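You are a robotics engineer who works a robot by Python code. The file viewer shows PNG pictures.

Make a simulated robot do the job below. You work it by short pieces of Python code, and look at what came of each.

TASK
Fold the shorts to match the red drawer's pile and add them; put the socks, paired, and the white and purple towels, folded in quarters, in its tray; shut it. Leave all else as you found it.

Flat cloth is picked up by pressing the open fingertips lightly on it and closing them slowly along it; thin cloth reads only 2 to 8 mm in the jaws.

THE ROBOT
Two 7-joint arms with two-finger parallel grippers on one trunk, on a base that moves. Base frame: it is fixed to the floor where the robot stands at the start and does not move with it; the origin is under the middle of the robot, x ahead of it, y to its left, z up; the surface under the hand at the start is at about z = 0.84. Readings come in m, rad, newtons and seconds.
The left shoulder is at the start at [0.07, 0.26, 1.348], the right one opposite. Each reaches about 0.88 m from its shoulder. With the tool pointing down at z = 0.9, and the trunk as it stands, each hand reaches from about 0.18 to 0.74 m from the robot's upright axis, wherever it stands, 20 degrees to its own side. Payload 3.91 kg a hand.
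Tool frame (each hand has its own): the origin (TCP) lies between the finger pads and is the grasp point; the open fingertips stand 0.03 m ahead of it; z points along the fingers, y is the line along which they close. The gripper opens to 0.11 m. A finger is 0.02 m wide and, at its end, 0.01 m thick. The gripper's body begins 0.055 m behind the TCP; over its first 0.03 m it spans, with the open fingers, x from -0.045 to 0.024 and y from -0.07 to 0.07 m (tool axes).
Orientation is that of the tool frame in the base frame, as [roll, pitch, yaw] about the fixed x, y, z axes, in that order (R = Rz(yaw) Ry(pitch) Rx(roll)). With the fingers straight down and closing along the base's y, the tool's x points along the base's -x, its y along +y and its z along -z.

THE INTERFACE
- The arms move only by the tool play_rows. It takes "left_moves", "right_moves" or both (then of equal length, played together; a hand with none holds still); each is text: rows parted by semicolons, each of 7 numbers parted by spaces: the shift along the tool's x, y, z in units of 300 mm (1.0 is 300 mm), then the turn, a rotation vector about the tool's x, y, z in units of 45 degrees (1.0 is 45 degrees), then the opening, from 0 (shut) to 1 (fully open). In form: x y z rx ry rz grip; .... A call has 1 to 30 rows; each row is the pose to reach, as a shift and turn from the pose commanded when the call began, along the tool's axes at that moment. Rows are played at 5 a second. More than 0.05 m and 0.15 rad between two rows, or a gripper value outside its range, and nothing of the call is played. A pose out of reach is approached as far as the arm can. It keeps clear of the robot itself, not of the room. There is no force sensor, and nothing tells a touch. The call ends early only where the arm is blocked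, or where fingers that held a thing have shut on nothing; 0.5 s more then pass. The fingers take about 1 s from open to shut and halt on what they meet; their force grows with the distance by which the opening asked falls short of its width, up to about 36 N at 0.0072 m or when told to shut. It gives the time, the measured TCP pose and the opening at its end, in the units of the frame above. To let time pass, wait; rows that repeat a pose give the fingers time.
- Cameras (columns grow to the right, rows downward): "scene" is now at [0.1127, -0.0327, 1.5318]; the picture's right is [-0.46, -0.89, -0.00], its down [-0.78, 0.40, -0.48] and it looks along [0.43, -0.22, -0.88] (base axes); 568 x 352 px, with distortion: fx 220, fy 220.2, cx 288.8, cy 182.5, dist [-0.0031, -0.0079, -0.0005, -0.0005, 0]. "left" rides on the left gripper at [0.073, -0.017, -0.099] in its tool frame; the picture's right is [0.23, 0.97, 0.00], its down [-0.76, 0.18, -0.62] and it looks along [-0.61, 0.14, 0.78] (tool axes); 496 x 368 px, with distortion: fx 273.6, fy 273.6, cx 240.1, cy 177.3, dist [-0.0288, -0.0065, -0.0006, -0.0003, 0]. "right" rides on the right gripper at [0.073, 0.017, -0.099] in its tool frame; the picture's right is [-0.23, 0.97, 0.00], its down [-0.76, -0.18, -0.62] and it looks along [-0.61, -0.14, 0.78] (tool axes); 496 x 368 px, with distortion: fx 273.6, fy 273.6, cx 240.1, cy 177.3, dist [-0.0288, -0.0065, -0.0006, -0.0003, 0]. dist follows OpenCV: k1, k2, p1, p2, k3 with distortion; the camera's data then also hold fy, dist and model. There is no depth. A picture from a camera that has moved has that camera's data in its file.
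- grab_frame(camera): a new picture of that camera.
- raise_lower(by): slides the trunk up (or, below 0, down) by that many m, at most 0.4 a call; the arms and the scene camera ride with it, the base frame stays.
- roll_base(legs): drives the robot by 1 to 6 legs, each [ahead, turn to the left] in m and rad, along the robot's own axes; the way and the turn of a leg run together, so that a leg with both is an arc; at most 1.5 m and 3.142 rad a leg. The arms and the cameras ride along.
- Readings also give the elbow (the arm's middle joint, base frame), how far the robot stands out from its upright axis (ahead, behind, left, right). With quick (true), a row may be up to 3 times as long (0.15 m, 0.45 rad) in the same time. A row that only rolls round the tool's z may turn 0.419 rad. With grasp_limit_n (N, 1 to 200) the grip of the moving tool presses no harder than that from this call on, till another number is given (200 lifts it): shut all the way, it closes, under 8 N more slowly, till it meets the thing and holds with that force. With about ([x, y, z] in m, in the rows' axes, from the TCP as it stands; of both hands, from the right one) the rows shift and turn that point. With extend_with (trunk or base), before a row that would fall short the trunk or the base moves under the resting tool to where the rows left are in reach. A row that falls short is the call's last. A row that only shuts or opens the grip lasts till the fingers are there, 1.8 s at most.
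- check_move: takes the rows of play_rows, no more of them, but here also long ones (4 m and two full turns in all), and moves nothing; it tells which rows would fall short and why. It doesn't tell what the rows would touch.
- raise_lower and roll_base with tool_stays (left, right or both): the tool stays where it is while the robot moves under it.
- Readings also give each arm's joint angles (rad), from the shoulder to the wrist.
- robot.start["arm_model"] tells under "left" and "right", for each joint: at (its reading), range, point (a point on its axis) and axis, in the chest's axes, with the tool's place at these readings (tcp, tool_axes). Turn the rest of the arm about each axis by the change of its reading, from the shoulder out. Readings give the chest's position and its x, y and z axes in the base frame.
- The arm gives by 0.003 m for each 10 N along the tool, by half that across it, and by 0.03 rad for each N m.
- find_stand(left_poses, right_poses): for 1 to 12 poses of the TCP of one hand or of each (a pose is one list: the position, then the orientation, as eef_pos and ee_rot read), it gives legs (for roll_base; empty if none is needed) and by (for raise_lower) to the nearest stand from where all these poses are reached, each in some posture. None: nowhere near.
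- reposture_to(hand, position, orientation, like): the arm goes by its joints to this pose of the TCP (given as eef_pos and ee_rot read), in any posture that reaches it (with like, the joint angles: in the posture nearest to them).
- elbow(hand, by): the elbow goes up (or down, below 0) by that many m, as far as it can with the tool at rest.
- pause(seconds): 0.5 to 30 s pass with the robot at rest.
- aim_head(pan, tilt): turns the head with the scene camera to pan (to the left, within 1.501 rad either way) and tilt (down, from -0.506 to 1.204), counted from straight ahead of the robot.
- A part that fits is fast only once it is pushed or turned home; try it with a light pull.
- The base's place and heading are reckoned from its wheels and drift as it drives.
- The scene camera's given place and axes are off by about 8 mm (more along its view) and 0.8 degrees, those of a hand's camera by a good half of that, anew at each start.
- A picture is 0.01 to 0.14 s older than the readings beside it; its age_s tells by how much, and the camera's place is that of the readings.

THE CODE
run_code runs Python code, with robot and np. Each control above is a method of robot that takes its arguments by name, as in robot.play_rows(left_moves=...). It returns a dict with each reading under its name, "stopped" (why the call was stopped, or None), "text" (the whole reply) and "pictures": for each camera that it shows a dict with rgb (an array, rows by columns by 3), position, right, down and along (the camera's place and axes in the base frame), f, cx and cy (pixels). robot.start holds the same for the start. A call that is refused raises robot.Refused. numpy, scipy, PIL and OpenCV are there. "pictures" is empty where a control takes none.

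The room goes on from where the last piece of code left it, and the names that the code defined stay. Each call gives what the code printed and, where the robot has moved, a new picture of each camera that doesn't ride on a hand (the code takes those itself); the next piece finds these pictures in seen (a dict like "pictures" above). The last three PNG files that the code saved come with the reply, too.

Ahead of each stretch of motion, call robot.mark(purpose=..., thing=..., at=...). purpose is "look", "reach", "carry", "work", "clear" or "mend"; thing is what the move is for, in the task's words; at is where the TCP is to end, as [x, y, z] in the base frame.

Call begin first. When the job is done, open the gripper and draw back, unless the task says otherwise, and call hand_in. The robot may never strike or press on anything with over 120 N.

Request:
begin()

```text
The code runs in /workdir/runs/start0.
t: 0.0
left_eef_pos: [0.4566, -0.0046, 0.9126]
left_ee_rot: [3.142, -0.002, -3.141]
left_grip_width: 0.11
left_joint angles: [0.393, -0.145, -0.763, 1.573, 0.429, -1.99, 0.363]
left_elbow: [0.233, 0.184, 1.014]
right_eef_pos: [0.3821, -0.5047, 0.8804]
right_ee_rot: [-3.142, 0.0, 3.142]
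right_grip_width: 0.11
right_joint angles: [0.66, 1.187, -1.065, 1.684, -1.237, -0.34, 1.925]
right_elbow: [0.184, -0.601, 1.226]
trunk travel left (down, up): [-0.858, 0.082]
robot x, y, heading: [-0.001, 0.0017, -0.001]
stands out: [0.51, 0.28, 0.32, 0.68]
chest position: [0.0002, -0.0004, 1.3483]
chest axes: [[1.0, 0.0, -0.0001], [0.0, 1.0, 0.0003], [0.0001, -0.0003, 1.0]]
head pan, tilt: [-0.476, 1.068]
at 0 s; pictures: scene
```

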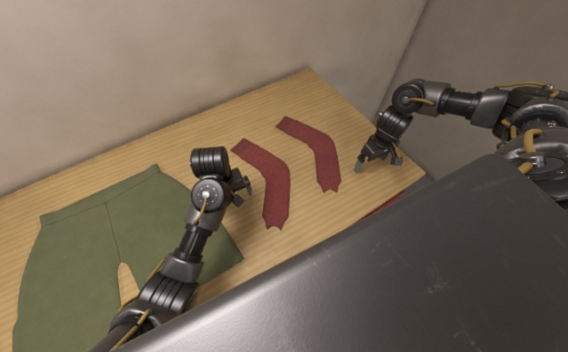

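```python
from PIL import Image
import cv2, json
print(robot.start.keys())
print({k:v for k,v in robot.start.items() if k not in ('pictures','text')})
def save(p,name,s=2):
    im=Image.fromarray(p['rgb']); im=im.resize((im.width*s,im.height*s),Image.LANCZOS); im.save(name)
for c in ['scene','left','right']:
    r=robot.grab_frame(camera=c)
    p=r['pictures'][c]
    print({k:v for k,v in p.items() if k!='rgb'})
    save(p,c+'.png')
```

```text
dict_keys(['stopped', 'text', 't', 'left_eef_pos', 'left_ee_rot', 'left_grip_width', 'left_joint angles', 'left_elbow', 'right_eef_pos', 'right_ee_rot', 'right_grip_width', 'right_joint angles', 'right_elbow', 'trunk travel left (down, up)', 'robot x, y, heading', 'stands out', 'chest position', 'chest axes', 'head pan, tilt', 'pictures', 'arm_model'])
{'stopped': None, 't': 0.0, 'left_eef_pos': [0.4566, -0.0046, 0.9126], 'left_ee_rot': [3.142, -0.002, -3.141], 'left_grip_width': 0.11, 'left_joint angles': [0.393, -0.145, -0.763, 1.573, 0.429, -1.99, 0.363], 'left_elbow': [0.233, 0.184, 1.014], 'right_eef_pos': [0.3821, -0.5047, 0.8804], 'right_ee_rot': [-3.142, 0.0, 3.142], 'right_grip_width': 0.11, 'right_joint angles': [0.66, 1.187, -1.065, 1.684, -1.237, -0.34, 1.925], 'right_elbow': [0.184, -0.601, 1.226], 'trunk travel left (down, up)': [-0.858, 0.082], 'robot x, y, heading': [-0.001, 0.0017, -0.001], 'stands out': [0.51, 0.28, 0.32, 0.68], 'chest position': [0.0002, -0.0004, 1.3483], 'chest axes': [[1.0, 0.0, -0.0001], [0.0, 1.0, 0.0003], [0.0001, -0.0003, 1.0]], 'head pan, tilt': [-0.476, 1.068], 'arm_model': {'left': {'at': [0.39218, -0.14521, -0.76306, 1.57167, 0.429, -1.98898, 0.36285], 'range': [[-1.15192, 2.96706], [-0.40143, 2.56563], [-2.56563, 2.56563], [0.03491, 2.51327], [-1.46608, 1.46608], [-2.00713, 2.00713],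 [-3.00197, 3.00197]], 'point': [[0.0698, 0.1882, 0.0], [0.0698, 0.2605, 0.0], [0.1128, 0.2441, -0.1038], [0.2325, 0.1845, -0.3345], [0.3903, 0.0213, -0.2771], [0.4565, -0.0038, -0.2456], [0.4565, -0.0039, -0.3006]], 'axis': [[0.0, -1.0, 0.0003], [0.924, 0.0001, 0.3824], [-0.3784, 0.1449, 0.9143], [-0.6786, -0.7151, -0.1675], [-0.3789, 0.1455, 0.9139], [-0.3553, -0.9347, 0.0015], [0.0008, 0.0013, 1.0]], 'slides': [False, False, False, False, False, False, False], 'tcp': [0.4564, -0.0041, -0.4356], 'tool_axes': [[-1.0, 0.0004, 0.0008], [0.0004, 1.0, -0.0013], [-0.0008, -0.0013, -1.0]]}, 'right': {'at': [0.65939, 1.18717, -1.06535, 1.68389, -1.23726, -0.33999, 1.9258], 'range': [[-1.15192, 2.96706], [-0.40143, 2.56563], [-2.56563, 2.56563], [0.03491, 2.51327], [-1.46608, 1.46608], [-2.00713, 2.00713], [-3.00197, 3.00197]], 'point': [[0.0698, -0.1874, 0.0001], [0.0698, -0.2598, 0.0002], [0.0959, -0.3651, -0.0334], [0.1839, -0.6005, -0.1224], [0.3909, -0.5282, -0.2044], [0.3819, -0.504, -0.2775], [0.3819, -0.504, -0.3325]], 'axis': [[0.0, -1.0, 0.0003], [-0.7903, -0.0002, -0.6127], [0.2294, -0.9274, -0.2956], [0.4164, -0.181, 0.891], [0.3272, -0.8845, -0.3326], [0.9378, 0.3471, -0.0003], [0.0, -0.0009, -1.0]], 'slides': [False, False, False, False, False, False, False], 'tcp': [0.3819, -0.5042, -0.4675], 'tool_axes': [[-1.0, 0.0005, 0.0], [0.0005, 1.0, -0.0009], [0.0, -0.0009, -1.0]]}}}
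{'position': array([ 0.1127, -0.0327,  1.5318]), 'right': array([-4.581e-01, -8.889e-01, -2.000e-04]), 'down': array([-0.7788,  0.4014, -0.4821]), 'along': array([ 0.4286, -0.2207, -0.8761]), 'f': 220.0, 'cx': 288.8, 'cy': 182.5, 'fy': 220.2, 'dist': array([-0.0031, -0.0079, -0.0005, -0.0005,  0.    ]), 'model': 'radial', 'age_s': 0.12}
{'position': array([ 0.3832, -0.0208,  1.0111]), 'right': array([-0.2283,  0.9736, -0.001 ]), 'down': array([0.7618, 0.1792, 0.6227]), 'along': array([ 0.6064,  0.1414, -0.7825]), 'f': 273.6, 'cx': 240.1, 'cy': 177.3, 'fy': 273.6, 'dist': array([-0.0288, -0.0065, -0.0006, -0.0003,  0.    ]), 'model': 'radial', 'age_s': 0.107}
{'position': array([ 0.3081, -0.4866,  0.979 ]), 'right': array([ 2.265e-01,  9.740e-01, -9.000e-04]), 'down': array([ 0.7616, -0.1765,  0.6237]), 'along': array([ 0.6073, -0.1419, -0.7817]), 'f': 273.6, 'cx': 240.1, 'cy': 177.3, 'fy': 273.6, 'dist': array([-0.0288, -0.0065, -0.0006, -0.0003,  0.    ]), 'model': 'radial', 'age_s': 0.111}
at 0 s; pictures: scene.png, left.png, right.png
```

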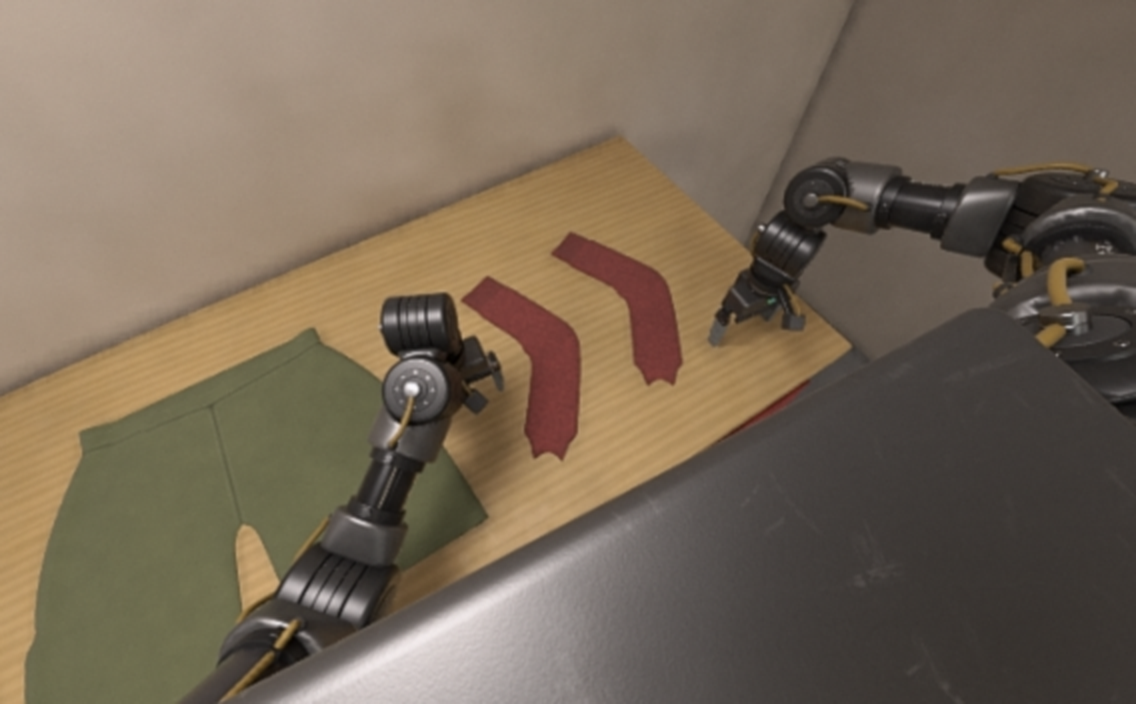

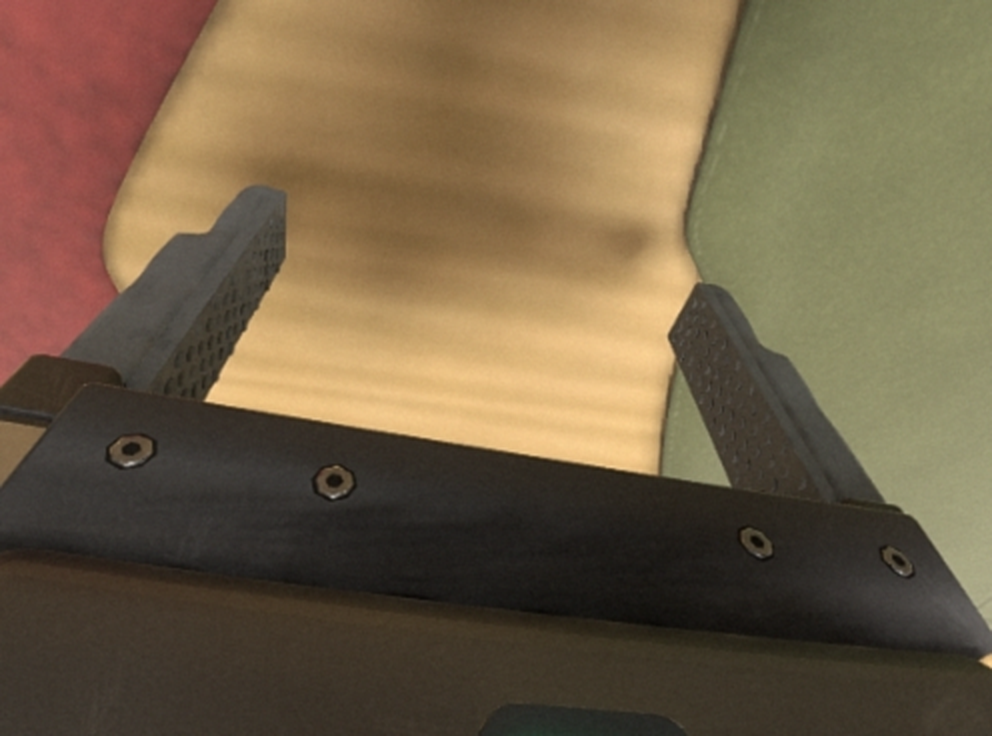

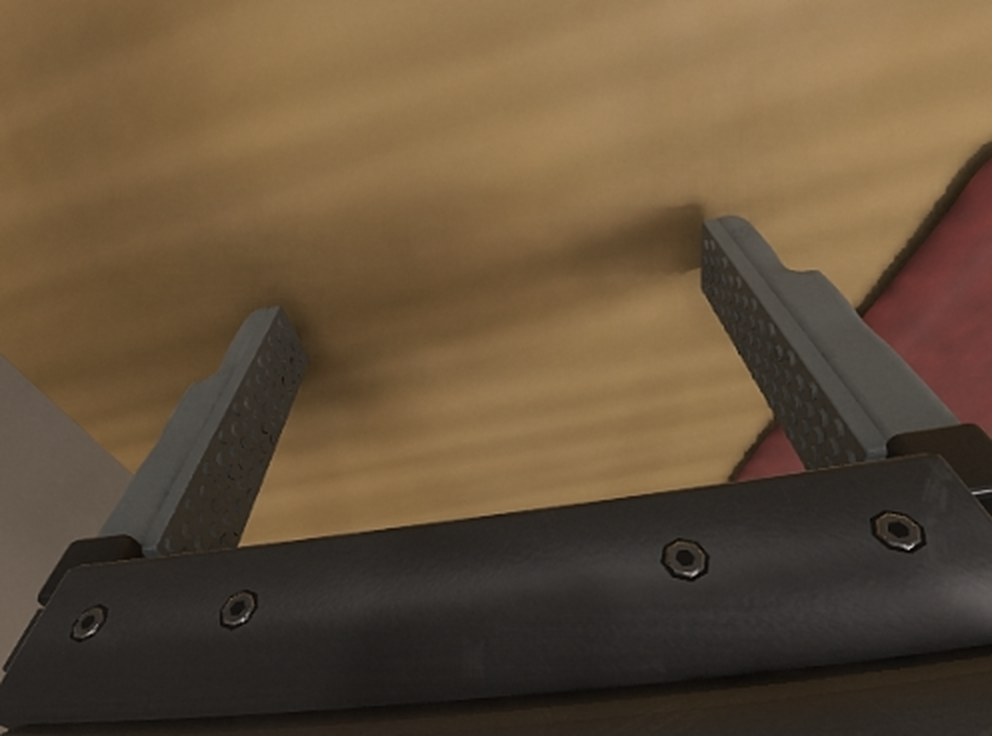

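```python
import time
def undist(p,uv):
    uv=np.array(uv,float).reshape(-1,1,2)
    K=np.array([[p['f'],0,p['cx']],[0,p.get('fy',p['f']),p['cy']],[0,0,1]])
    return cv2.undistortPoints(uv,K,np.array(p['dist'],float)).reshape(-1,2)
def rays(p,uv):
    n=undist(p,uv)
    d=n[:,:1]*np.array(p['right'])+n[:,1:]*np.array(p['down'])+np.array(p['along'])
    return d/np.linalg.norm(d,axis=1,keepdims=True)
def onz(p,uv,z=0.84,s=1):
    uv=(np.array(uv,float).reshape(-1,2)+0.5)/s-0.5
    d=rays(p,uv); o=np.array(p['position'])
    return o+d*((z-o[2])/d[:,2:3])
def onplane(p,uv,ax,val,s=1):
    uv=(np.array(uv,float).reshape(-1,2)+0.5)/s-0.5
    d=rays(p,uv); o=np.array(p['position'])
    return o+d*((val-o[ax])/d[:,ax:ax+1])
def proj(p,P):
    P=np.array(P,float).reshape(-1,3)-np.array(p['position'])
    x=P@np.array(p['right']);y=P@np.array(p['down']);z=P@np.array(p['along'])
    zz=np.where(z>1e-3,z,1e-3)
    x=x/zz;y=y/zz;r2=x*x+y*y;k1,k2,p1,p2,k3=p['dist']
    rad=1+k1*r2+k2*r2*r2
    xd=x*rad+2*p1*x*y+p2*(r2+2*x*x);yd=y*rad+p1*(r2+2*y*y)+2*p2*x*y
    u=p['f']*xd+p['cx'];v=p.get('fy',p['f'])*yd+p['cy']
    bad=(z<=1e-3)|(r2>4)
    u[bad]=-1000;v[bad]=-1000
    return np.stack([u,v],1)
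def ortho(p,z=0.84,xr=(0.1,0.9),yr=(-0.8,0.8),ppm=700,name=None,grid=0.1):
    # picture: up=+x, left=+y
    H=int((xr[1]-xr[0])*ppm);W=int((yr[1]-yr[0])*ppm)
    xs=xr[1]-(np.arange(H)+.5)/ppm; ys=yr[1]-(np.arange(W)+.5)/ppm
    X,Y=np.meshgrid(xs,ys,indexing='ij')
    uv=proj(p,np.stack([X.ravel(),Y.ravel(),np.full(X.size,z)],1)).astype(np.float32)
    im=cv2.remap(p['rgb'],uv[:,0].reshape(H,W),uv[:,1].reshape(H,W),cv2.INTER_CUBIC)
    raw=im.copy()
    if grid:
        for x in np.arange(np.ceil(xr[0]/grid-1e-6)*grid,xr[1]+1e-6,grid):
            r=int((xr[1]-x)*ppm); ov=im.copy(); cv2.line(ov,(0,r),(W,r),(0,255,255),1); im=cv2.addWeighted(ov,.3,im,.7,0); cv2.putText(im,'%.2f'%x,(2,r-2),0,0.4,(255,255,0),1)
        for y in np.arange(np.ceil(yr[0]/grid-1e-6)*grid,yr[1]+1e-6,grid):
            c=int((yr[1]-y)*ppm); ov=im.copy(); cv2.line(ov,(c,0),(c,H),(0,255,255),1); im=cv2.addWeighted(ov,.3,im,.7,0); cv2.putText(im,'%.2f'%y,(c+2,12),0,0.4,(255,255,0),1)
    if name: Image.fromarray(im).save(name)
    return raw
def grab(c): return robot.grab_frame(camera=c)['pictures'][c]
P0=grab('scene')
robot.mark(purpose='look',thing='towels and drawers',at=[0.4566,-0.0046,0.9126])
r=robot.aim_head(pan=0.75,tilt=0.9)
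print(r['text'])
P1=grab('scene'); save(P1,'a.png')
ortho(P0,name='o0.png'); ortho(P1,yr=(-0.2,1.6),name='o1.png')
```

```text
t: 1.8
left_eef_pos: [0.4566, -0.0046, 0.9126]
left_ee_rot: [3.142, -0.002, -3.141]
left_grip_width: 0.11
left_joint angles: [0.393, -0.145, -0.763, 1.573, 0.429, -1.99, 0.363]
left_elbow: [0.233, 0.184, 1.014]
right_eef_pos: [0.3821, -0.5047, 0.8804]
right_ee_rot: [-3.142, 0.0, 3.142]
right_grip_width: 0.11
right_joint angles: [0.66, 1.187, -1.065, 1.684, -1.237, -0.34, 1.925]
right_elbow: [0.184, -0.601, 1.226]
trunk travel left (down, up): [-0.858, 0.082]
robot x, y, heading: [-0.001, 0.0017, -0.001]
stands out: [0.51, 0.28, 0.32, 0.68]
chest position: [0.0002, -0.0004, 1.3483]
chest axes: [[1.0, 0.0, -0.0001], [0.0, 1.0, 0.0003], [0.0001, -0.0003, 1.0]]
head pan, tilt: [0.749, 0.902]
at 2 s; pictures: scene, a.png, o0.png, o1.png
```

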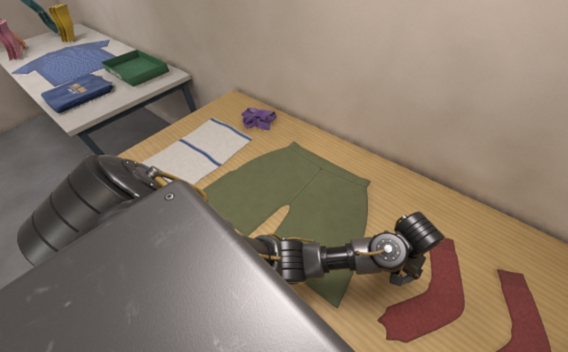

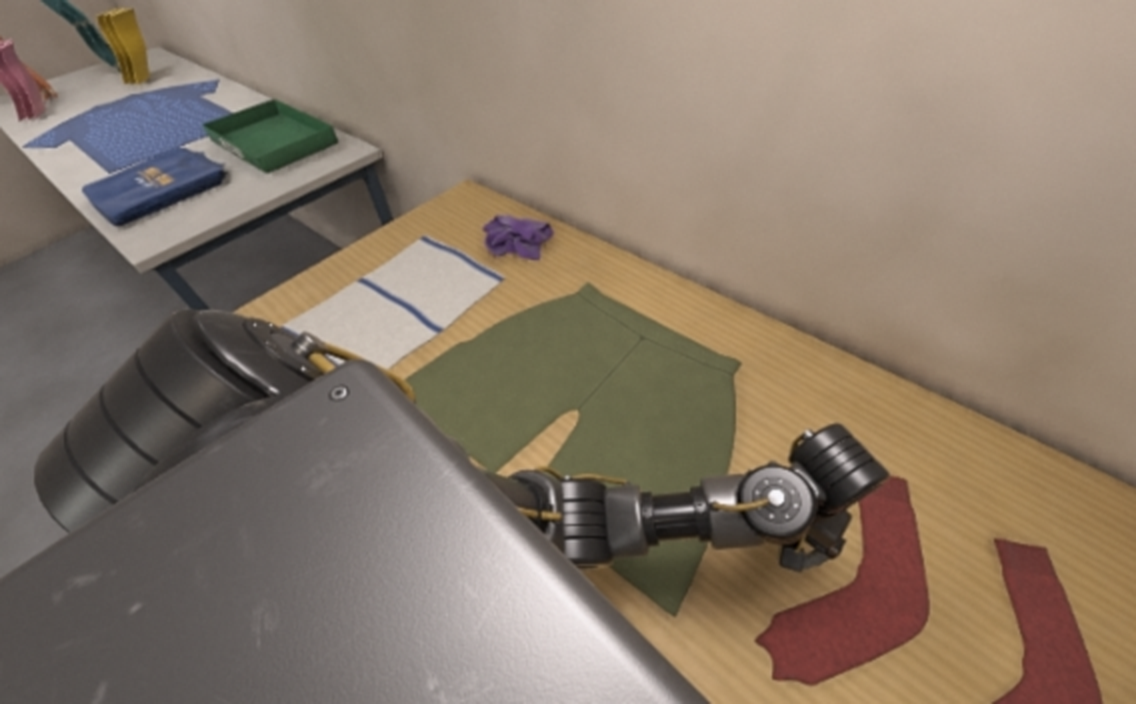

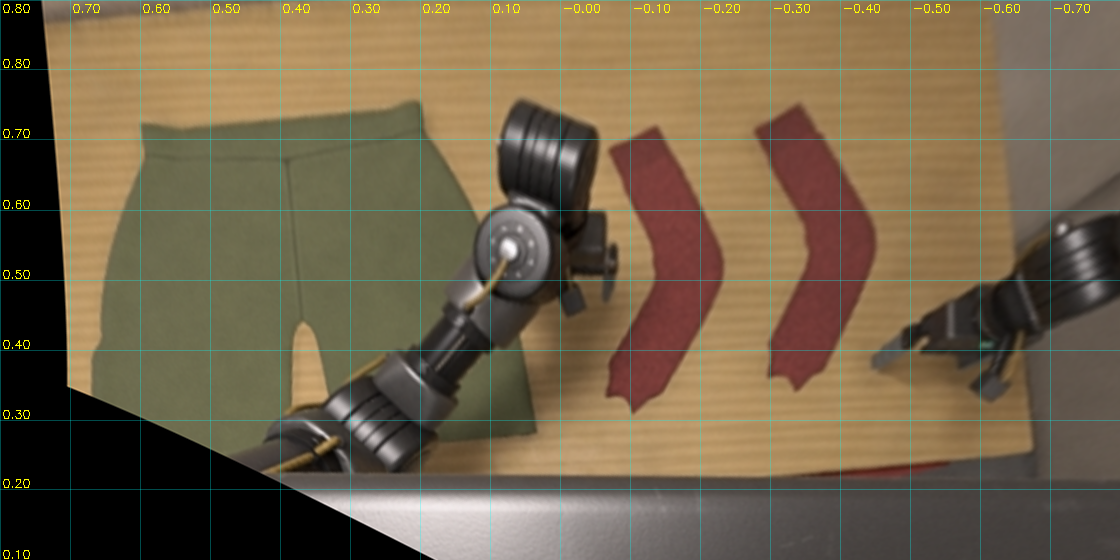

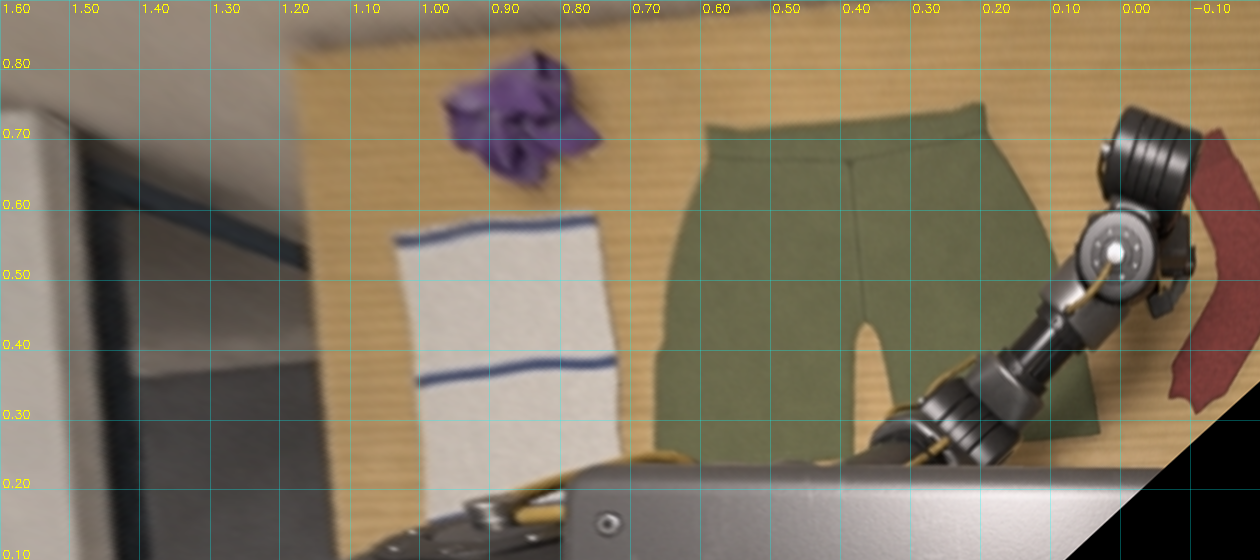

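```python
from scipy.spatial.transform import Rotation as Rot, Slerp
from scipy.interpolate import PchipInterpolator
S={}
CMD={}
def Rm(e): return Rot.from_euler('xyz',e).as_matrix()
def sync(r,hands=('left','right')):
    S['r']=r
    for h in hands:
        g=CMD[h][2] if h in CMD else 1.0
        CMD[h]=[np.array(r[h+'_eef_pos'],float),Rm(r[h+'_ee_rot']),g]
sync(r)
RD=np.array([[-1.,0,0],[0,1,0],[0,0,-1]])
def Rz(a): return Rot.from_euler('z',a).as_matrix()
def Ry(a): return Rot.from_euler('y',a).as_matrix()
def Rx(a): return Rot.from_euler('x',a).as_matrix()
def down(yaw=0,pitch=0,roll=0):
    # yaw about base z; pitch>0 leans the fingers forward (away from the robot)
    return Rz(yaw)@Ry(-pitch)@Rx(roll)@RD
def brief(r):
    for h in ('left','right'):
        print(h,np.round(r[h+'_eef_pos'],4),np.round(r[h+'_ee_rot'],3),'w',r[h+'_grip_width'],'q',r[h+'_joint angles'],'el',r[h+'_elbow'])
    print('t',r['t'],'base',r['robot x, y, heading'],'chest z',r['chest position'][2],'stopped',r['stopped'])
def mkpath(h,wps,start=None):
    """wps: list of (pos,R,grip); None keeps the last value"""
    st=start or CMD[h]
    P=[st[0]];R=[st[1]];G=[st[2]]
    for p,Rr,g in wps:
        P.append(P[-1] if p is None else np.array(p,float));R.append(R[-1] if Rr is None else Rr);G.append(G[-1] if g is None else g)
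    return np.array(P),R,np.array(G)
def sample(paths,v=0.04,w=0.12,smooth=True,ns=None):
    """paths: dict hand->(P,R,G), same number of waypoints"""
    n=len(next(iter(paths.values()))[0])-1
    vs=v if hasattr(v,'__len__') else [v]*n
    cnt=[]
    for i in range(n):
        c=1
        for P,R,G in paths.values():
            d=np.linalg.norm(P[i+1]-P[i]);a=np.linalg.norm(Rot.from_matrix(R[i].T@R[i+1]).as_rotvec())
            c=max(c,int(np.ceil(d/vs[i]-1e-6)),int(np.ceil(a/w-1e-6)))
        if ns and ns[i]: c=max(c,ns[i])
        cnt.append(c)
    for it in range(40):
        T=np.r_[0,np.cumsum(cnt)];t=np.arange(1,T[-1]+1)
        out={};bad=set()
        for h,(P,R,G) in paths.items():
            pp=PchipInterpolator(T,P)(t) if (smooth and n>1) else np.stack([np.interp(t,T,P[:,k]) for k in range(3)],1)
            rr=Slerp(T,Rot.from_matrix(np.array(R)))(t).as_matrix()
            gg=np.interp(t,T,G)
            out[h]=[(pp[k],rr[k],gg[k]) for k in range(len(t))]
            st=np.linalg.norm(np.diff(np.vstack([P[:1],pp]),axis=0),axis=1)
            for k in np.where(st>0.0485)[0]: bad.add(int(np.searchsorted(T,k+1)-1))
        if not bad or max(vs)>0.05: break
        for b in bad: cnt[b]+=1
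    return out
def rowtext(st,poses):
    p0,R0,_=st;rows=[]
    for p,R,g in poses:
        d=R0.T@(p-p0)/0.3;a=Rot.from_matrix(R0.T@R).as_rotvec()/(np.pi/4)
        rows.append(' '.join('%.5f'%x for x in [*d,*a,min(1,max(0,g))]))
    return '; '.join(rows)
def play(tr,verbose=True,**kw):
    n=len(next(iter(tr.values())))
    nch=int(np.ceil(n/30));edges=np.linspace(0,n,nch+1).round().astype(int)
    for a,b in zip(edges[:-1],edges[1:]):
        args={h+'_moves':rowtext(CMD[h],tr[h][a:b]) for h in tr}
        r=robot.play_rows(**args,**kw);S['r']=r
        for h in tr:
            p,R,g=tr[h][b-1];CMD[h]=[p.copy(),R.copy(),g]
        err=max(np.linalg.norm(CMD[h][0]-r[h+'_eef_pos']) for h in tr)
        if r['stopped'] or err>0.02:
            print('!!',r['text']);sync(r,tuple(tr));S['ok']=False;return r
    S['ok']=True
    if verbose: brief(r)
    return r
def go(left=None,right=None,v=0.04,w=0.12,smooth=True,ns=None,verbose=True,**kw):
    paths={h:mkpath(h,x) for h,x in (('left',left),('right',right)) if x}
    return play(sample(paths,v,w,smooth,ns),verbose,**kw)
def chk(left=None,right=None):
    args={}
    for h,x in (('left',left),('right',right)):
        if x:
            P,R,G=mkpath(h,x);args[h+'_moves']=rowtext(CMD[h],list(zip(P[1:],R[1:],G[1:])))
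    r=robot.check_move(**args);print(r['text']);return r
L=[([0.44,0.05,0.99],down(0),1),([0.36,0.30,1.03],down(0),1)]
R_=[([0.38,-0.49,0.96],down(0),1),([0.36,-0.42,1.03],down(0),1)]
chk(L,R_)
```

```text
left hand would fall short: row 1, 2 (row 1: the arm would meet the robot's body; short by 0.089 m and 0.0 rad; another posture of the arm reaches the last pose; with extend_with the robot looks for a place from which the rows are in reach)
at 2 s; pictures: scene
```

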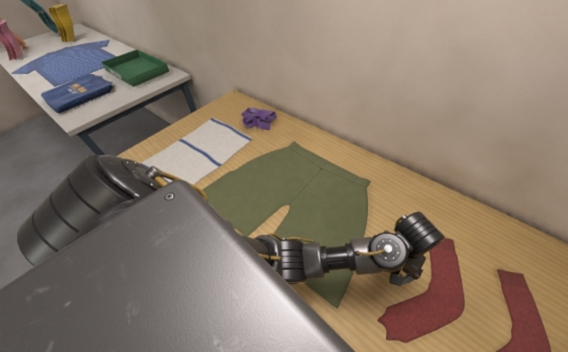

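```python
from scipy.optimize import least_squares
AM=robot.start['arm_model']
def fk(h,q,full=False):
    m=AM[h];T=np.eye(4);pts=[]
    for i in range(7):
        a=np.array(m['axis'][i]);a=a/np.linalg.norm(a);p=np.array(m['point'][i])
        pts.append(T[:3,:3]@p+T[:3,3])
        Rr=Rot.from_rotvec(a*(q[i]-m['at'][i])).as_matrix()
        M=np.eye(4);M[:3,:3]=Rr;M[:3,3]=p-Rr@p;T=T@M
    pos=T[:3,:3]@np.array(m['tcp'])+T[:3,3];R=T[:3,:3]@np.array(m['tool_axes']).T
    return (pos,R,np.array(pts)) if full else (pos,R)
LO=np.array(AM['left']['range'])[:,0];HI=np.array(AM['left']['range'])[:,1]
def ik(h,p,R,q0,wq=0.01):
    def f(q):
        pp,RR=fk(h,q)
        return np.r_[(pp-p)*10,Rot.from_matrix(R.T@RR).as_rotvec()*3,wq*(q-q0)]
    s=least_squares(f,np.clip(q0,LO+1e-3,HI-1e-3),bounds=(LO,HI))
    pp,RR=fk(h,s.x)
    return s.x,np.linalg.norm(pp-p),np.linalg.norm(Rot.from_matrix(R.T@RR).as_rotvec())
qR=np.array(r['right_joint angles'])
print(fk('left',qR,True))
ch=np.array([0,0,1.348])
for p in ([0.38,0.42,1.0],[0.45,0.3,1.0],[0.45,0.3,0.87],[0.45,0.0,0.87],[0.7,0.3,0.87],[0.3,0.3,0.87],[0.45,0.2,1.05],[0.5,0.2,1.15]):
    for yaw in (0,-1.57,1.57):
        q,e,a=ik('left',np.array(p)-ch,down(yaw),qR+np.array([0,0,0,0,0,0,yaw]))
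        print(p,yaw,np.round(q,2),round(e,3),round(a,3),np.round(fk('left',q,True)[2][3]+ch,2))
```

```text
(array([ 0.38242921,  0.50451548, -0.46747804]), array([[-9.99999458e-01,  1.22124302e-04,  1.36805601e-03],
       [ 1.21372510e-04,  1.00000090e+00,  2.10394378e-04],
       [-1.36750944e-03,  2.10881596e-04, -1.00000021e+00]]), array([[ 6.98000000e-02,  1.88200000e-01,  0.00000000e+00],
       [ 6.97942602e-02,  2.60500000e-01, -7.73246688e-07],
       [ 9.58641892e-02,  3.65797341e-01, -3.35452037e-02],
       [ 1.83942069e-01,  6.01194202e-01, -1.22614529e-01],
       [ 3.91062217e-01,  5.28819694e-01, -2.04425377e-01],
       [ 3.82189376e-01,  5.04544259e-01, -2.77477932e-01],
       [ 3.82236513e-01,  5.04511578e-01, -3.32477993e-01]]))
[0.38, 0.42, 1.0] 0 [ 1.25  1.18 -1.47  2.13 -1.47 -0.21  2.5 ] 0.0 0.0 [0.23 0.6  1.3 ]
[0.38, 0.42, 1.0] -1.57 [ 1.25  1.18 -1.47  2.12 -1.47 -0.21  0.93] 0.0 0.0 [0.23 0.6  1.3 ]
[0.38, 0.42, 1.0] 1.57 [ 0.05  1.03 -0.01  1.74 -1.47 -0.37  3.  ] 0.113 0.374 [0.11 0.58 1.15]
[0.45, 0.3, 1.0] 0 [ 1.39  0.8  -1.61  1.99 -1.47 -0.18  2.75] 0.0 0.0 [0.35 0.51 1.3 ]
[0.45, 0.3, 1.0] -1.57 [ 1.39  0.8  -1.61  1.99 -1.47 -0.18  1.18] 0.0 0.0 [0.35 0.51 1.3 ]
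[0.45, 0.3, 1.0] 1.57 [ 0.16  0.02  0.1   2.03 -0.   -2.01  1.47] 0.056 0.179 [0.16 0.27 0.98]
[0.45, 0.3, 0.87] 0 [ 0.89  0.72 -1.24  1.67 -1.47 -0.51  2.41] 0.0 0.0 [0.31 0.49 1.16]
[0.45, 0.3, 0.87] -1.57 [ 0.89  0.72 -1.24  1.67 -1.47 -0.51  0.84] 0.0 0.0 [0.31 0.49 1.16]
[0.45, 0.3, 0.87] 1.57 [ 0.21 -0.18  0.47  1.78 -0.69 -1.98  1.78] 0.0 0.0 [0.18 0.21 0.99]
[0.45, 0.0, 0.87] 0 [ 1.06 -0.01 -1.52  1.29 -1.47 -0.5   2.83] 0.0 0.0 [0.4  0.23 1.16]
[0.45, 0.0, 0.87] -1.57 [ 1.06 -0.01 -1.52  1.29 -1.47 -0.5   1.26] 0.0 0.0 [0.4  0.23 1.16]
[0.45, 0.0, 0.87] 1.57 [ 0.27 -0.33 -0.22  1.45 -0.85 -1.91  2.7 ] 0.0 0.0 [0.19 0.13 1.01]
[0.7, 0.3, 0.87] 0 [ 1.28  0.06 -2.57  0.29 -0.74  0.75  2.32] 0.016 0.04 [0.43 0.27 1.22]
[0.7, 0.3, 0.87] -1.57 [ 1.28  0.06 -2.57  0.29 -0.74  0.75  0.75] 0.016 0.04 [0.43 0.27 1.22]
[0.7, 0.3, 0.87] 1.57 [ 1.06  0.06  0.02  0.18 -0.02 -1.24  1.53] 0.002 0.005 [0.41 0.28 1.19]
[0.3, 0.3, 0.87] 0 [ 0.76  0.87 -1.39  2.18 -1.47 -0.67  2.79] 0.0 0.0 [0.26 0.53 1.16]
[0.3, 0.3, 0.87] -1.57 [ 0.76  0.87 -1.39  2.18 -1.47 -0.67  1.22] 0.0 0.0 [0.26 0.53 1.16]
[0.3, 0.3, 0.87] 1.57 [-0.28  0.24  0.16  2.04 -1.47 -1.32  3.  ] 0.069 0.235 [-0.    0.35  0.99]
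[0.45, 0.2, 1.05] 0 [ 1.55  0.56 -1.67  2.01 -1.47 -0.05  3.  ] 0.008 0.028 [0.41 0.43 1.34]
[0.45, 0.2, 1.05] -1.57 [ 1.57  0.54 -1.69  2.05 -1.47 -0.06  1.51] 0.0 0.0 [0.41 0.43 1.34]
[0.45, 0.2, 1.05] 1.57 [ 0.18 -0.03 -0.16  2.08  0.   -2.01  1.73] 0.08 0.26 [0.17 0.24 0.98]
[0.5, 0.2, 1.15] 0 [ 1.83  0.5  -1.73  1.89 -1.47  0.21  2.95] 0.0 0.0 [0.41 0.42 1.43]
[0.5, 0.2, 1.15] -1.57 [ 1.83  0.5  -1.73  1.89 -1.47  0.21  1.38] 0.0 0.0 [0.41 0.42 1.43]
[0.5, 0.2, 1.15] 1.57 [ 1.7   0.04 -2.57  0.42 -1.47  1.21  3.  ] 0.163 0.492 [0.45 0.26 1.37]
at 2 s; pictures: none, as the robot has not moved
```

```python
robot.mark(purpose='look',thing='red drawer',at=[-0.12,-0.5,0.93])
r=robot.raise_lower(by=0.05)
r=robot.roll_base(legs=[[-0.6,0.08]])
print(r['stopped'])
r=robot.aim_head(pan=0.0,tilt=0.8); sync(r); brief(r); print(r['stands out'])
P2=grab('scene'); save(P2,'a.png')
```

```text
None
left [-0.1337  0.0084  0.9625] [ 3.142e+00 -2.000e-03 -3.065e+00] w 0.11 q [0.393, -0.145, -0.766, 1.573, 0.433, -1.99, 0.361] el [-0.371, 0.18, 1.064]
right [-0.1685 -0.4958  0.9303] [-3.142  0.    -3.065] w 0.11 q [0.661, 1.187, -1.066, 1.684, -1.237, -0.339, 1.927] el [-0.359, -0.607, 1.276]
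t 8.3 base [-0.591, -0.0229, 0.08] chest z 1.3982 stopped None
[0.51, 0.28, 0.32, 0.68]
at 8 s; pictures: scene, a.png
```

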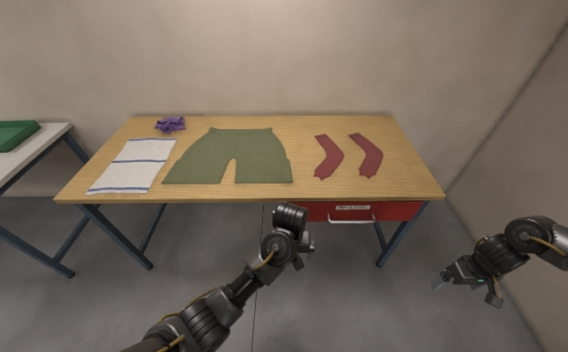

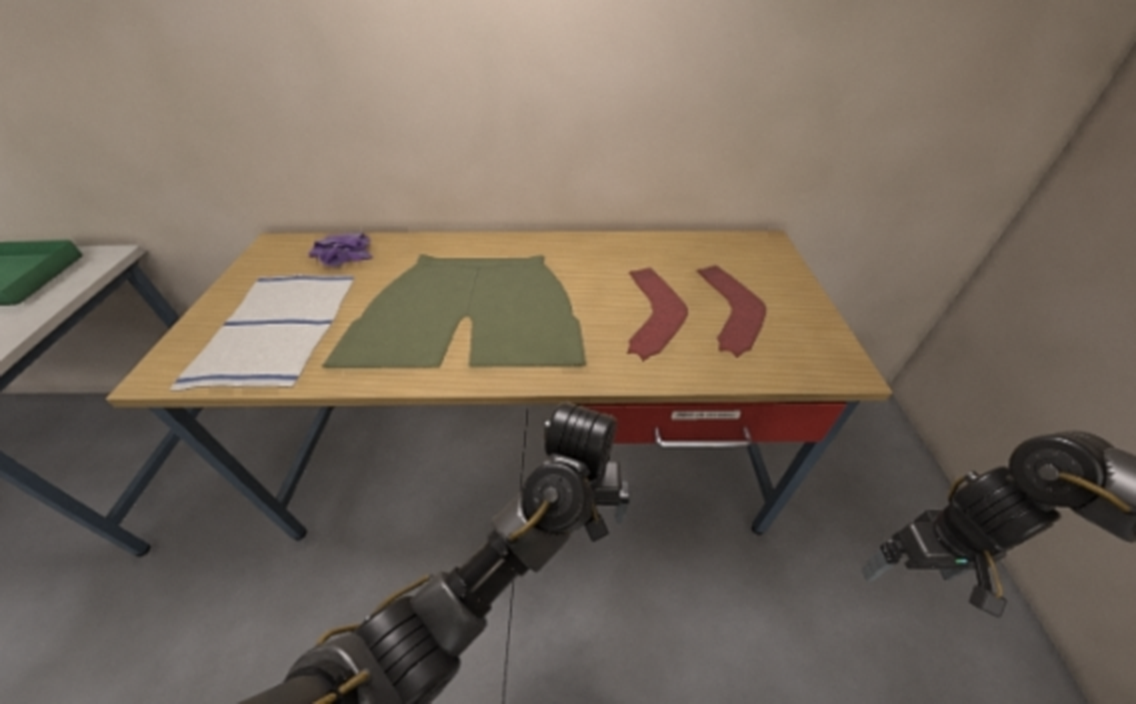

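```python
def crop(p,box,name,s=6):
    im=Image.fromarray(p['rgb']).crop(box); im.resize((im.width*s,im.height*s),Image.BICUBIC).save(name)
def avg(c,n=6):
    ps=[grab(c) for i in range(n)]
    p=dict(ps[-1]);p['rgb']=np.mean([q['rgb'] for q in ps],0).round().astype(np.uint8);return p
P2=avg('scene')
crop(P2,(290,185,450,235),'a.png',8)
ortho(P2,xr=(0,1.0),yr=(-0.8,1.3),ppm=600,name='o0.png')
print(P2['position'])
print(onz(P2,[(110,399),(891,393),(783,231),(263,232)],0.84,2))
```

```text
[-0.4512 -0.0122  1.6031]
[[ 0.10004415  1.10088753  0.84      ]
 [ 0.25602592 -0.67609094  0.84      ]
 [ 0.98759494 -0.61003018  0.84      ]
 [ 0.8449299   1.17795783  0.84      ]]
at 8 s; pictures: a.png, o0.png
```

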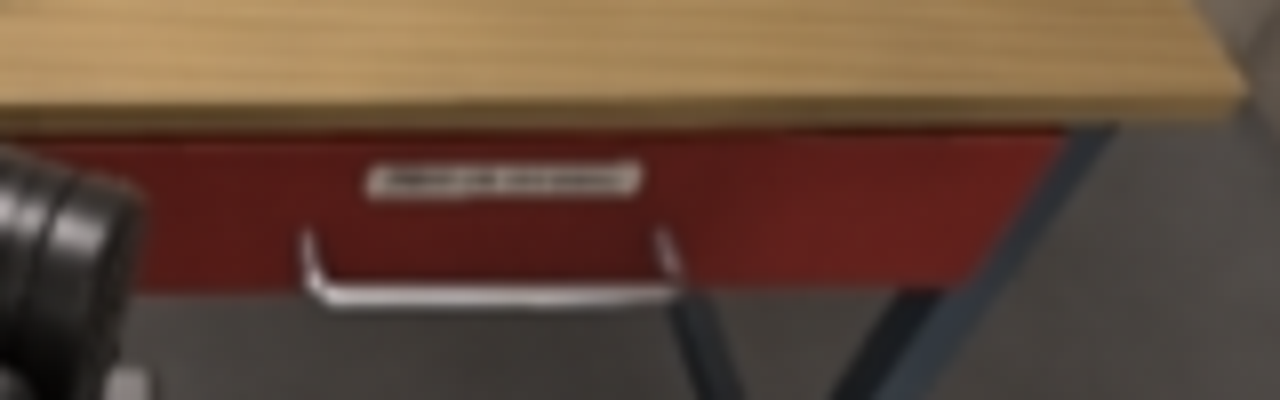

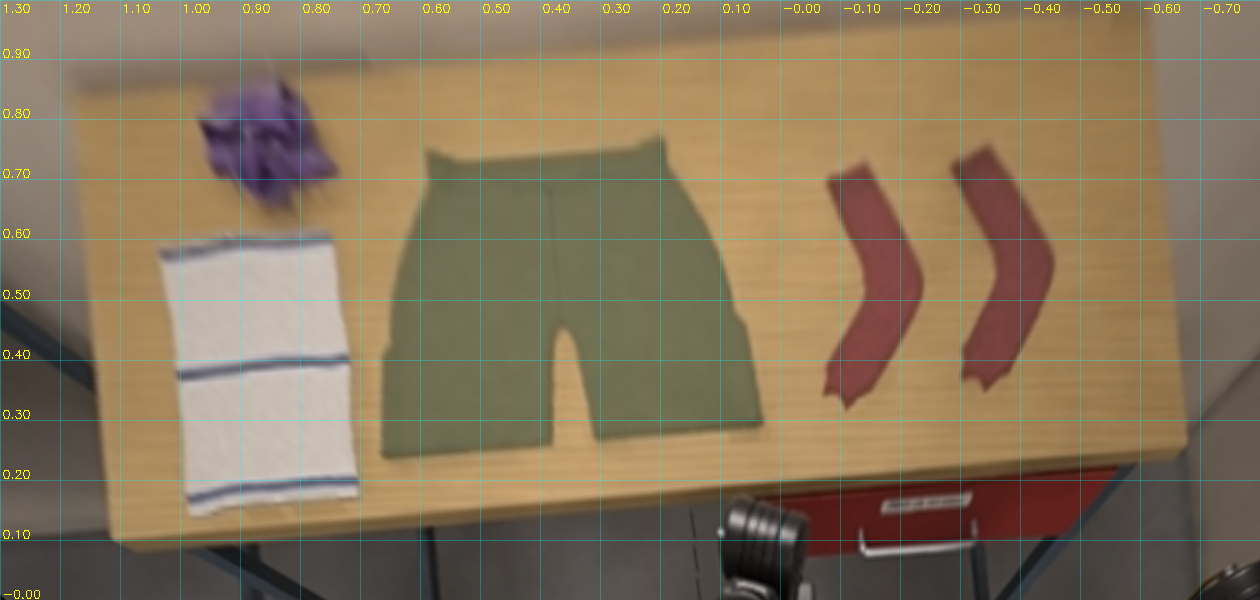

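```python
TH=0.084
RT=Rz(TH)   # bench axes in base frame
def W(p): return RT@np.array(p,float)
def Tb(p): return (RT.T@np.array(p,float).T).T
def tp(p):
    q=dict(p)
    for k in ('position','right','down','along'): q[k]=RT.T@np.array(p[k])
    return q
def tri(obs):
    A=np.zeros((3,3));b=np.zeros(3)
    for p,uv in obs:
        d=rays(p,[uv])[0];M=np.eye(3)-np.outer(d,d);A+=M;b+=M@np.array(p['position'])
    X=np.linalg.solve(A,b)
    return X,[np.round(proj(p,X)[0]-uv,1) for p,uv in obs]
T0,T1,T2=tp(P0),tp(P1),tp(P2)
print(tri([(T0,(404.2,190.3)),(T2,(410.8,220.5))]))
print(tri([(T0,(425.5,173)),(T2,(445.3,196.2))]))
def c8(x,y): return (290+(x+.5)/8-.5,185+(y+.5)/8-.5)
for u in (0.21,0.23,0.25):
    a=onplane(T2,[c8(306,232),c8(662,232),c8(970,288),c8(1065,135),c8(500,180)],0,u); print(u,np.round(a,3))
    print(np.round(onz(T2,[c8(325,297),c8(682,293)],a[0,2]),3))
crop(P0,(340,150,450,240),'a.png',8)
```

```text
(array([ 0.19869079, -0.6403494 ,  0.68206041]), [array([-7.3,  7.5]), array([ 8. , -3.9])])
(array([ 0.19821155, -0.69417683,  0.83977826]), [array([ 0.3, -0.2]), array([-0.3,  0.1])])
0.21 [[ 0.21  -0.176  0.698]
 [ 0.21  -0.402  0.695]
 [ 0.21  -0.624  0.63 ]
 [ 0.21  -0.618  0.789]
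 [ 0.21  -0.288  0.75 ]]
[[ 0.161 -0.181  0.698]
 [ 0.162 -0.401  0.698]]
0.23 [[ 0.23  -0.182  0.67 ]
 [ 0.23  -0.415  0.668]
 [ 0.23  -0.644  0.601]
 [ 0.23  -0.637  0.765]
 [ 0.23  -0.297  0.724]]
[[ 0.18  -0.187  0.67 ]
 [ 0.181 -0.413  0.67 ]]
0.25 [[ 0.25  -0.188  0.643]
 [ 0.25  -0.428  0.64 ]
 [ 0.25  -0.664  0.571]
 [ 0.25  -0.657  0.74 ]
 [ 0.25  -0.307  0.698]]
[[ 0.198 -0.193  0.643]
 [ 0.199 -0.426  0.643]]
at 8 s; pictures: a.png
```

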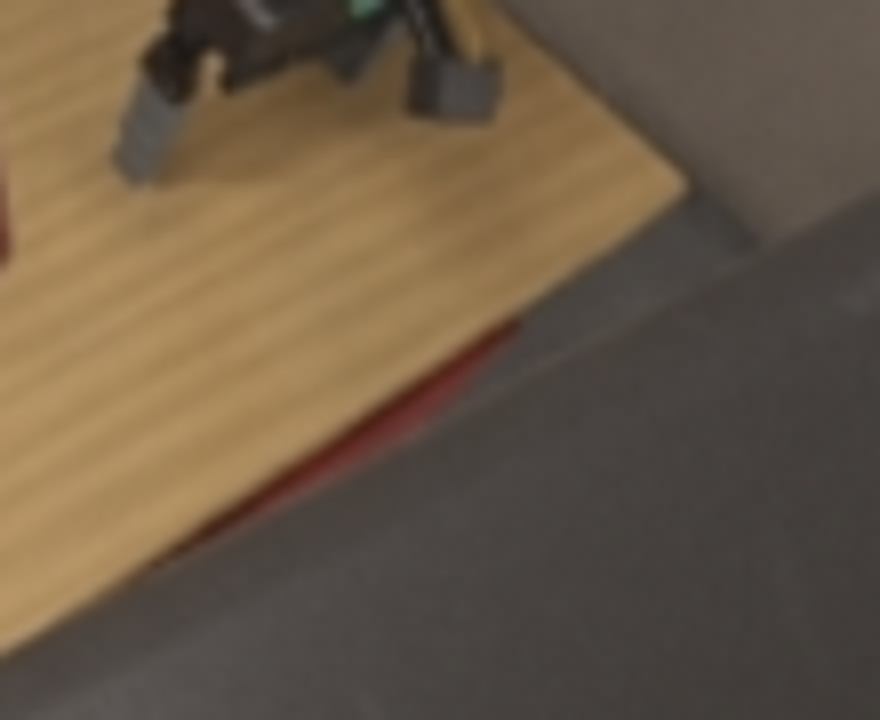

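```python
print(tri([(T0,(404.6,189.6)),(T2,c8(1065,133))]))
def fwd(pitch,side):
    # fingers along +u pitched down; camera (tool x) to the side (+1 left, -1 right)
    z=np.array([np.cos(pitch),0,-np.sin(pitch)]);x=np.array([0,side,0.]);y=np.cross(z,x)
    return np.stack([x,y,z],1)
for cz in (1.398,1.25,1.15):
  for pitch in (0.0,0.35,0.6):
    for side in (-1,):
        q=qR.copy();print('cz',cz,'pitch',pitch,side)
        for u in (0.0,0.15,-0.05,-0.28):
            p=np.array([u+0.591,-0.285-0.027,0.71-cz])
            q,e,a=ik('right',p,fwd(pitch,side),q)
            print('   ',u,np.round(q,2),round(e,3),round(a,3))
```

```text
(array([ 0.19402222, -0.60033741,  0.81015452]), [array([ 0.3, -0.2]), array([-0.3,  0.1])])
cz 1.398 pitch 0.0 -1
    0.0 [ 0.46  0.13 -2.57  0.06  0.72 -0.78  0.77] 0.067 0.166
    0.15 [ 0.67  0.12 -2.57  0.14  0.48 -0.65  0.87] 0.127 0.23
    -0.05 [ 0.38  0.14 -2.57  0.03  0.81 -0.82  0.72] 0.054 0.146
    -0.28 [ 0.04  0.18 -2.57  0.03  1.33 -0.98  0.36] 0.035 0.125
cz 1.398 pitch 0.35 -1
    0.0 [ 0.53  0.15 -2.57  0.14  0.52 -0.58  0.86] 0.026 0.047
    0.15 [ 0.74  0.12 -2.57  0.17  0.3  -0.43  0.94] 0.099 0.111
    -0.05 [ 0.45  0.16 -2.57  0.11  0.61 -0.64  0.82] 0.01 0.02
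    -0.28 [ 0.2   0.29 -2.57  0.5   1.35 -0.92  0.18] 0.0 0.0
cz 1.398 pitch 0.6 -1
    0.0 [ 0.61  0.15 -2.57  0.18  0.34 -0.39  0.93] 0.001 0.001
    0.15 [ 0.79  0.12 -2.57  0.18  0.16 -0.24  0.97] 0.086 0.048
    -0.05 [ 0.71  0.29 -2.57  0.67  0.5  -0.67  0.72] 0.0 0.0
    -0.28 [ 0.41  0.43 -2.57  1.03  1.27 -0.91  0.02] 0.0 0.0
cz 1.25 pitch 0.0 -1
    0.0 [ 0.92  0.15 -2.57  1.03 -1.47 -1.95  2.65] 0.066 0.092
    0.15 [ 0.75  0.15 -2.57  0.12  0.59 -0.65  0.83] 0.037 0.075
    -0.05 [ 0.63  0.34 -2.57  0.68  1.45 -0.92  0.03] 0.0 0.0
    -0.28 [ 0.08  0.2  -2.57  0.03  1.47 -1.01  0.27] 0.083 0.031
cz 1.25 pitch 0.35 -1
    0.0 [ 0.6   0.6  -1.72  1.19  0.83 -0.51 -0.33] 0.0 0.0
    0.15 [ 0.71  0.14 -1.    0.24  0.35  0.16 -0.54] 0.0 0.0
    -0.05 [ 0.19  0.59 -1.05  1.39  0.68 -0.3  -0.78] 0.0 0.0
    -0.28 [-0.27  0.7  -1.14  1.71  1.1  -0.12 -1.  ] 0.0 0.0
cz 1.25 pitch 0.6 -1
    0.0 [ 0.85  0.68 -1.95  1.37  0.47 -0.71 -0.  ] 0.0 0.0
    0.15 [ 0.92  0.35 -1.8   0.61  0.14 -0.28  0.18] 0.0 0.0
    -0.05 [ 0.77  0.74 -1.95  1.51  0.63 -0.77 -0.16] 0.0 0.0
    -0.28 [ 0.27  0.81 -1.96  1.85  1.44 -0.62 -0.88] 0.0 0.0
cz 1.15 pitch 0.0 -1
    0.0 [ 1.12  0.24 -2.57  1.3  -1.47 -1.98  2.58] 0.017 0.04
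    0.15 [ 1.22  0.13 -2.57  1.19 -1.47 -1.76  2.56] 0.116 0.188
    -0.05 [ 1.13  0.29 -2.57  1.44 -1.34 -2.01  2.43] 0.008 0.042
    -0.28 [ 1.11  0.44 -2.57  1.97 -0.88 -2.01  1.85] 0.095 0.387
cz 1.15 pitch 0.35 -1
    0.0 [ 0.56  0.78 -1.45  1.63  0.74 -0.64 -0.6 ] 0.0 0.0
    0.15 [ 0.77  0.54 -1.32  1.07  0.35 -0.42 -0.37] 0.0 0.0
    -0.05 [ 0.42  0.81 -1.4   1.76  0.87 -0.63 -0.76] 0.0 0.0
    -0.28 [-0.1   0.87 -1.47  2.12  1.41 -0.28 -1.24] 0.0 0.0
cz 1.15 pitch 0.6 -1
    0.0 [ 0.88  0.86 -1.71  1.72  0.3  -0.86 -0.14] 0.0 0.0
    0.15 [ 1.    0.59 -1.56  1.13 -0.04 -0.54  0.01] 0.0 0.0
    -0.05 [ 0.77  0.91 -1.71  1.86  0.51 -0.91 -0.33] 0.0 0.0
    -0.28 [ 0.07  0.92 -1.64  2.28  1.46 -0.61 -1.31] 0.0 0.0
at 8 s; pictures: none, as the robot has not moved
```

```python
def pos(h,r=None): return Tb((r or S['r'])[h+'_eef_pos'])
def rot(h,r=None): return RT.T@Rm((r or S['r'])[h+'_ee_rot'])
def sync(r,hands=('left','right')):
    S['r']=r
    for h in hands:
        g=CMD[h][2] if h in CMD else 1.0
        CMD[h]=[pos(h,r),rot(h,r),g]
def basep(r=None):
    b=(r or S['r'])['robot x, y, heading'];p=Tb([b[0],b[1],0]);return np.array([p[0],p[1],b[2]-TH])
def brief(r):
    for h in ('left','right'):
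        R=rot(h,r)
        print(h,np.round(pos(h,r),4),'z',np.round(R[:,2],2),'x',np.round(R[:,0],2),'w',r[h+'_grip_width'],'q',np.round(r[h+'_joint angles'],2),'el',np.round(Tb(r[h+'_elbow']),2))
    print('t',r['t'],'base',np.round(basep(r),3),'chest z',r['chest position'][2],'stopped',r['stopped'])
def play(tr,verbose=True,**kw):
    n=len(next(iter(tr.values())))
    nch=int(np.ceil(n/30));edges=np.linspace(0,n,nch+1).round().astype(int)
    for a,b in zip(edges[:-1],edges[1:]):
        args={h+'_moves':rowtext(CMD[h],tr[h][a:b]) for h in tr}
        r=robot.play_rows(**args,**kw);S['r']=r
        for h in tr:
            p,R,g=tr[h][b-1];CMD[h]=[p.copy(),R.copy(),g]
        err=max(np.linalg.norm(CMD[h][0]-pos(h,r)) for h in tr)
        if r['stopped'] or err>0.02:
            print('!!',r['text']);sync(r,tuple(tr));S['ok']=False;brief(r);raise RuntimeError('stopped')
    S['ok']=True
    if verbose: brief(r)
    return r
def mark(purpose,thing,at): robot.mark(purpose=purpose,thing=thing,at=[float(x) for x in np.round(W(at),3)])
def eul(R): return [float(x) for x in Rot.from_matrix(RT@R).as_euler('xyz')]
def tg(c,n=1): return tp(avg(c,n))
sync(S['r'])
b=basep();print(b)
pL=np.array([b[0]+0.36,b[1]+0.40,1.05])
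q,e,a=ik('left',np.array([0.36,0.40,1.05-1.398]),down(-1.0),qR+np.array([0,0,0,0,0,0,-1.0]));print(q,e,a)
mark('clear','left hand, out of the way of the red drawer',pL)
r=robot.reposture_to(hand='left',position=[float(x) for x in W(pL)],orientation=eul(down(-1.0)),like=[float(x) for x in q]);sync(r);brief(r)
mark('reach','red drawer handle',[0.05,-0.285,0.76])
r=robot.raise_lower(by=-0.18);sync(r);brief(r)
RH=fwd(0.45,-1)
chk(right=[([-0.1,-0.38,0.79],Rot.from_matrix(CMD['right'][1]).as_matrix()@Rot.from_rotvec(0.5*Rot.from_matrix(CMD['right'][1].T@RH).as_rotvec()).as_matrix(),0.8),([0.04,-0.285,0.765],RH,0.5),([0.15,-0.285,0.712],RH,0.5),([-0.28,-0.285,0.712],RH,0.5)])
```

```text
[-0.59083752  0.02676638 -0.004     ]
[ 1.26300283  1.168173   -1.51118547  2.23111132 -1.46608    -0.23159921
  1.61786654] 1.0788935220839243e-05 4.0636986600055445e-05
left [-0.2305  0.4268  1.0498] z [ 0. -0. -1.] x [-0.54  0.84 -0.  ] w 0.11 q [ 1.32  1.18 -1.6   2.24 -1.42 -0.24  1.62] el [-0.35  0.62  1.36]
right [-0.2095 -0.4797  0.9304] z [ 0.  0. -1.] x [-1.    0.01  0.  ] w 0.11 q [ 0.66  1.19 -1.07  1.68 -1.24 -0.34  1.93] el [-0.41 -0.57  1.28]
t 11.5 base [-0.591  0.027 -0.004] chest z 1.3981 stopped None
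left [-0.2304  0.4267  0.8709] z [ 0.  0. -1.] x [-0.54  0.84  0.  ] w 0.11 q [ 1.32  1.18 -1.6   2.24 -1.42 -0.24  1.62] el [-0.35  0.62  1.18]
right [-0.2093 -0.4799  0.7511] z [ 0.  0. -1.] x [-1.    0.01  0.  ] w 0.11 q [ 0.66  1.18 -1.06  1.68 -1.24 -0.34  1.92] el [-0.41 -0.57  1.1 ]
t 14.3 base [-0.591  0.027 -0.004] chest z 1.2194 stopped None
every row is in reach
at 14 s; pictures: scene
```

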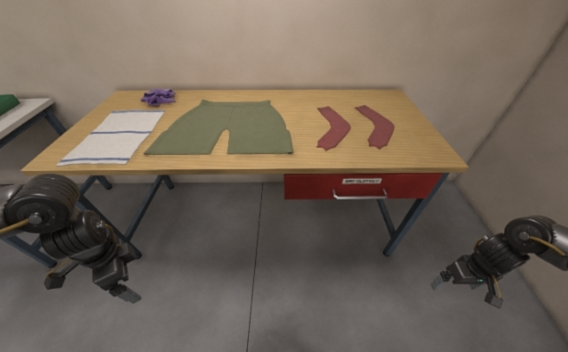

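```python
T3=tg('scene',4)
crop(T3,(275,160,455,215),'b.png',7)
mark('reach','red drawer handle',[0.05,-0.285,0.76])
go(right=[([0.05,-0.285,0.76],RH,0.55)])
H1=tg('right',3);save(H1,'a.png')
```

```text
left [-0.2302  0.4268  0.8697] z [ 0.  0. -1.] x [-0.54  0.84  0.  ] w 0.11 q [ 1.32  1.18 -1.6   2.24 -1.42 -0.24  1.62] el [-0.35  0.62  1.18]
right [ 0.0503 -0.2836  0.7602] z [ 0.9   0.   -0.44] x [ 0. -1.  0.] w 0.0601 q [ 0.95  0.71 -1.91  1.46  0.54 -0.74 -0.11] el [-0.28 -0.46  1.03]
t 18.0 base [-0.591  0.027 -0.004] chest z 1.2187 stopped None
at 18 s; pictures: scene, b.png, a.png
```

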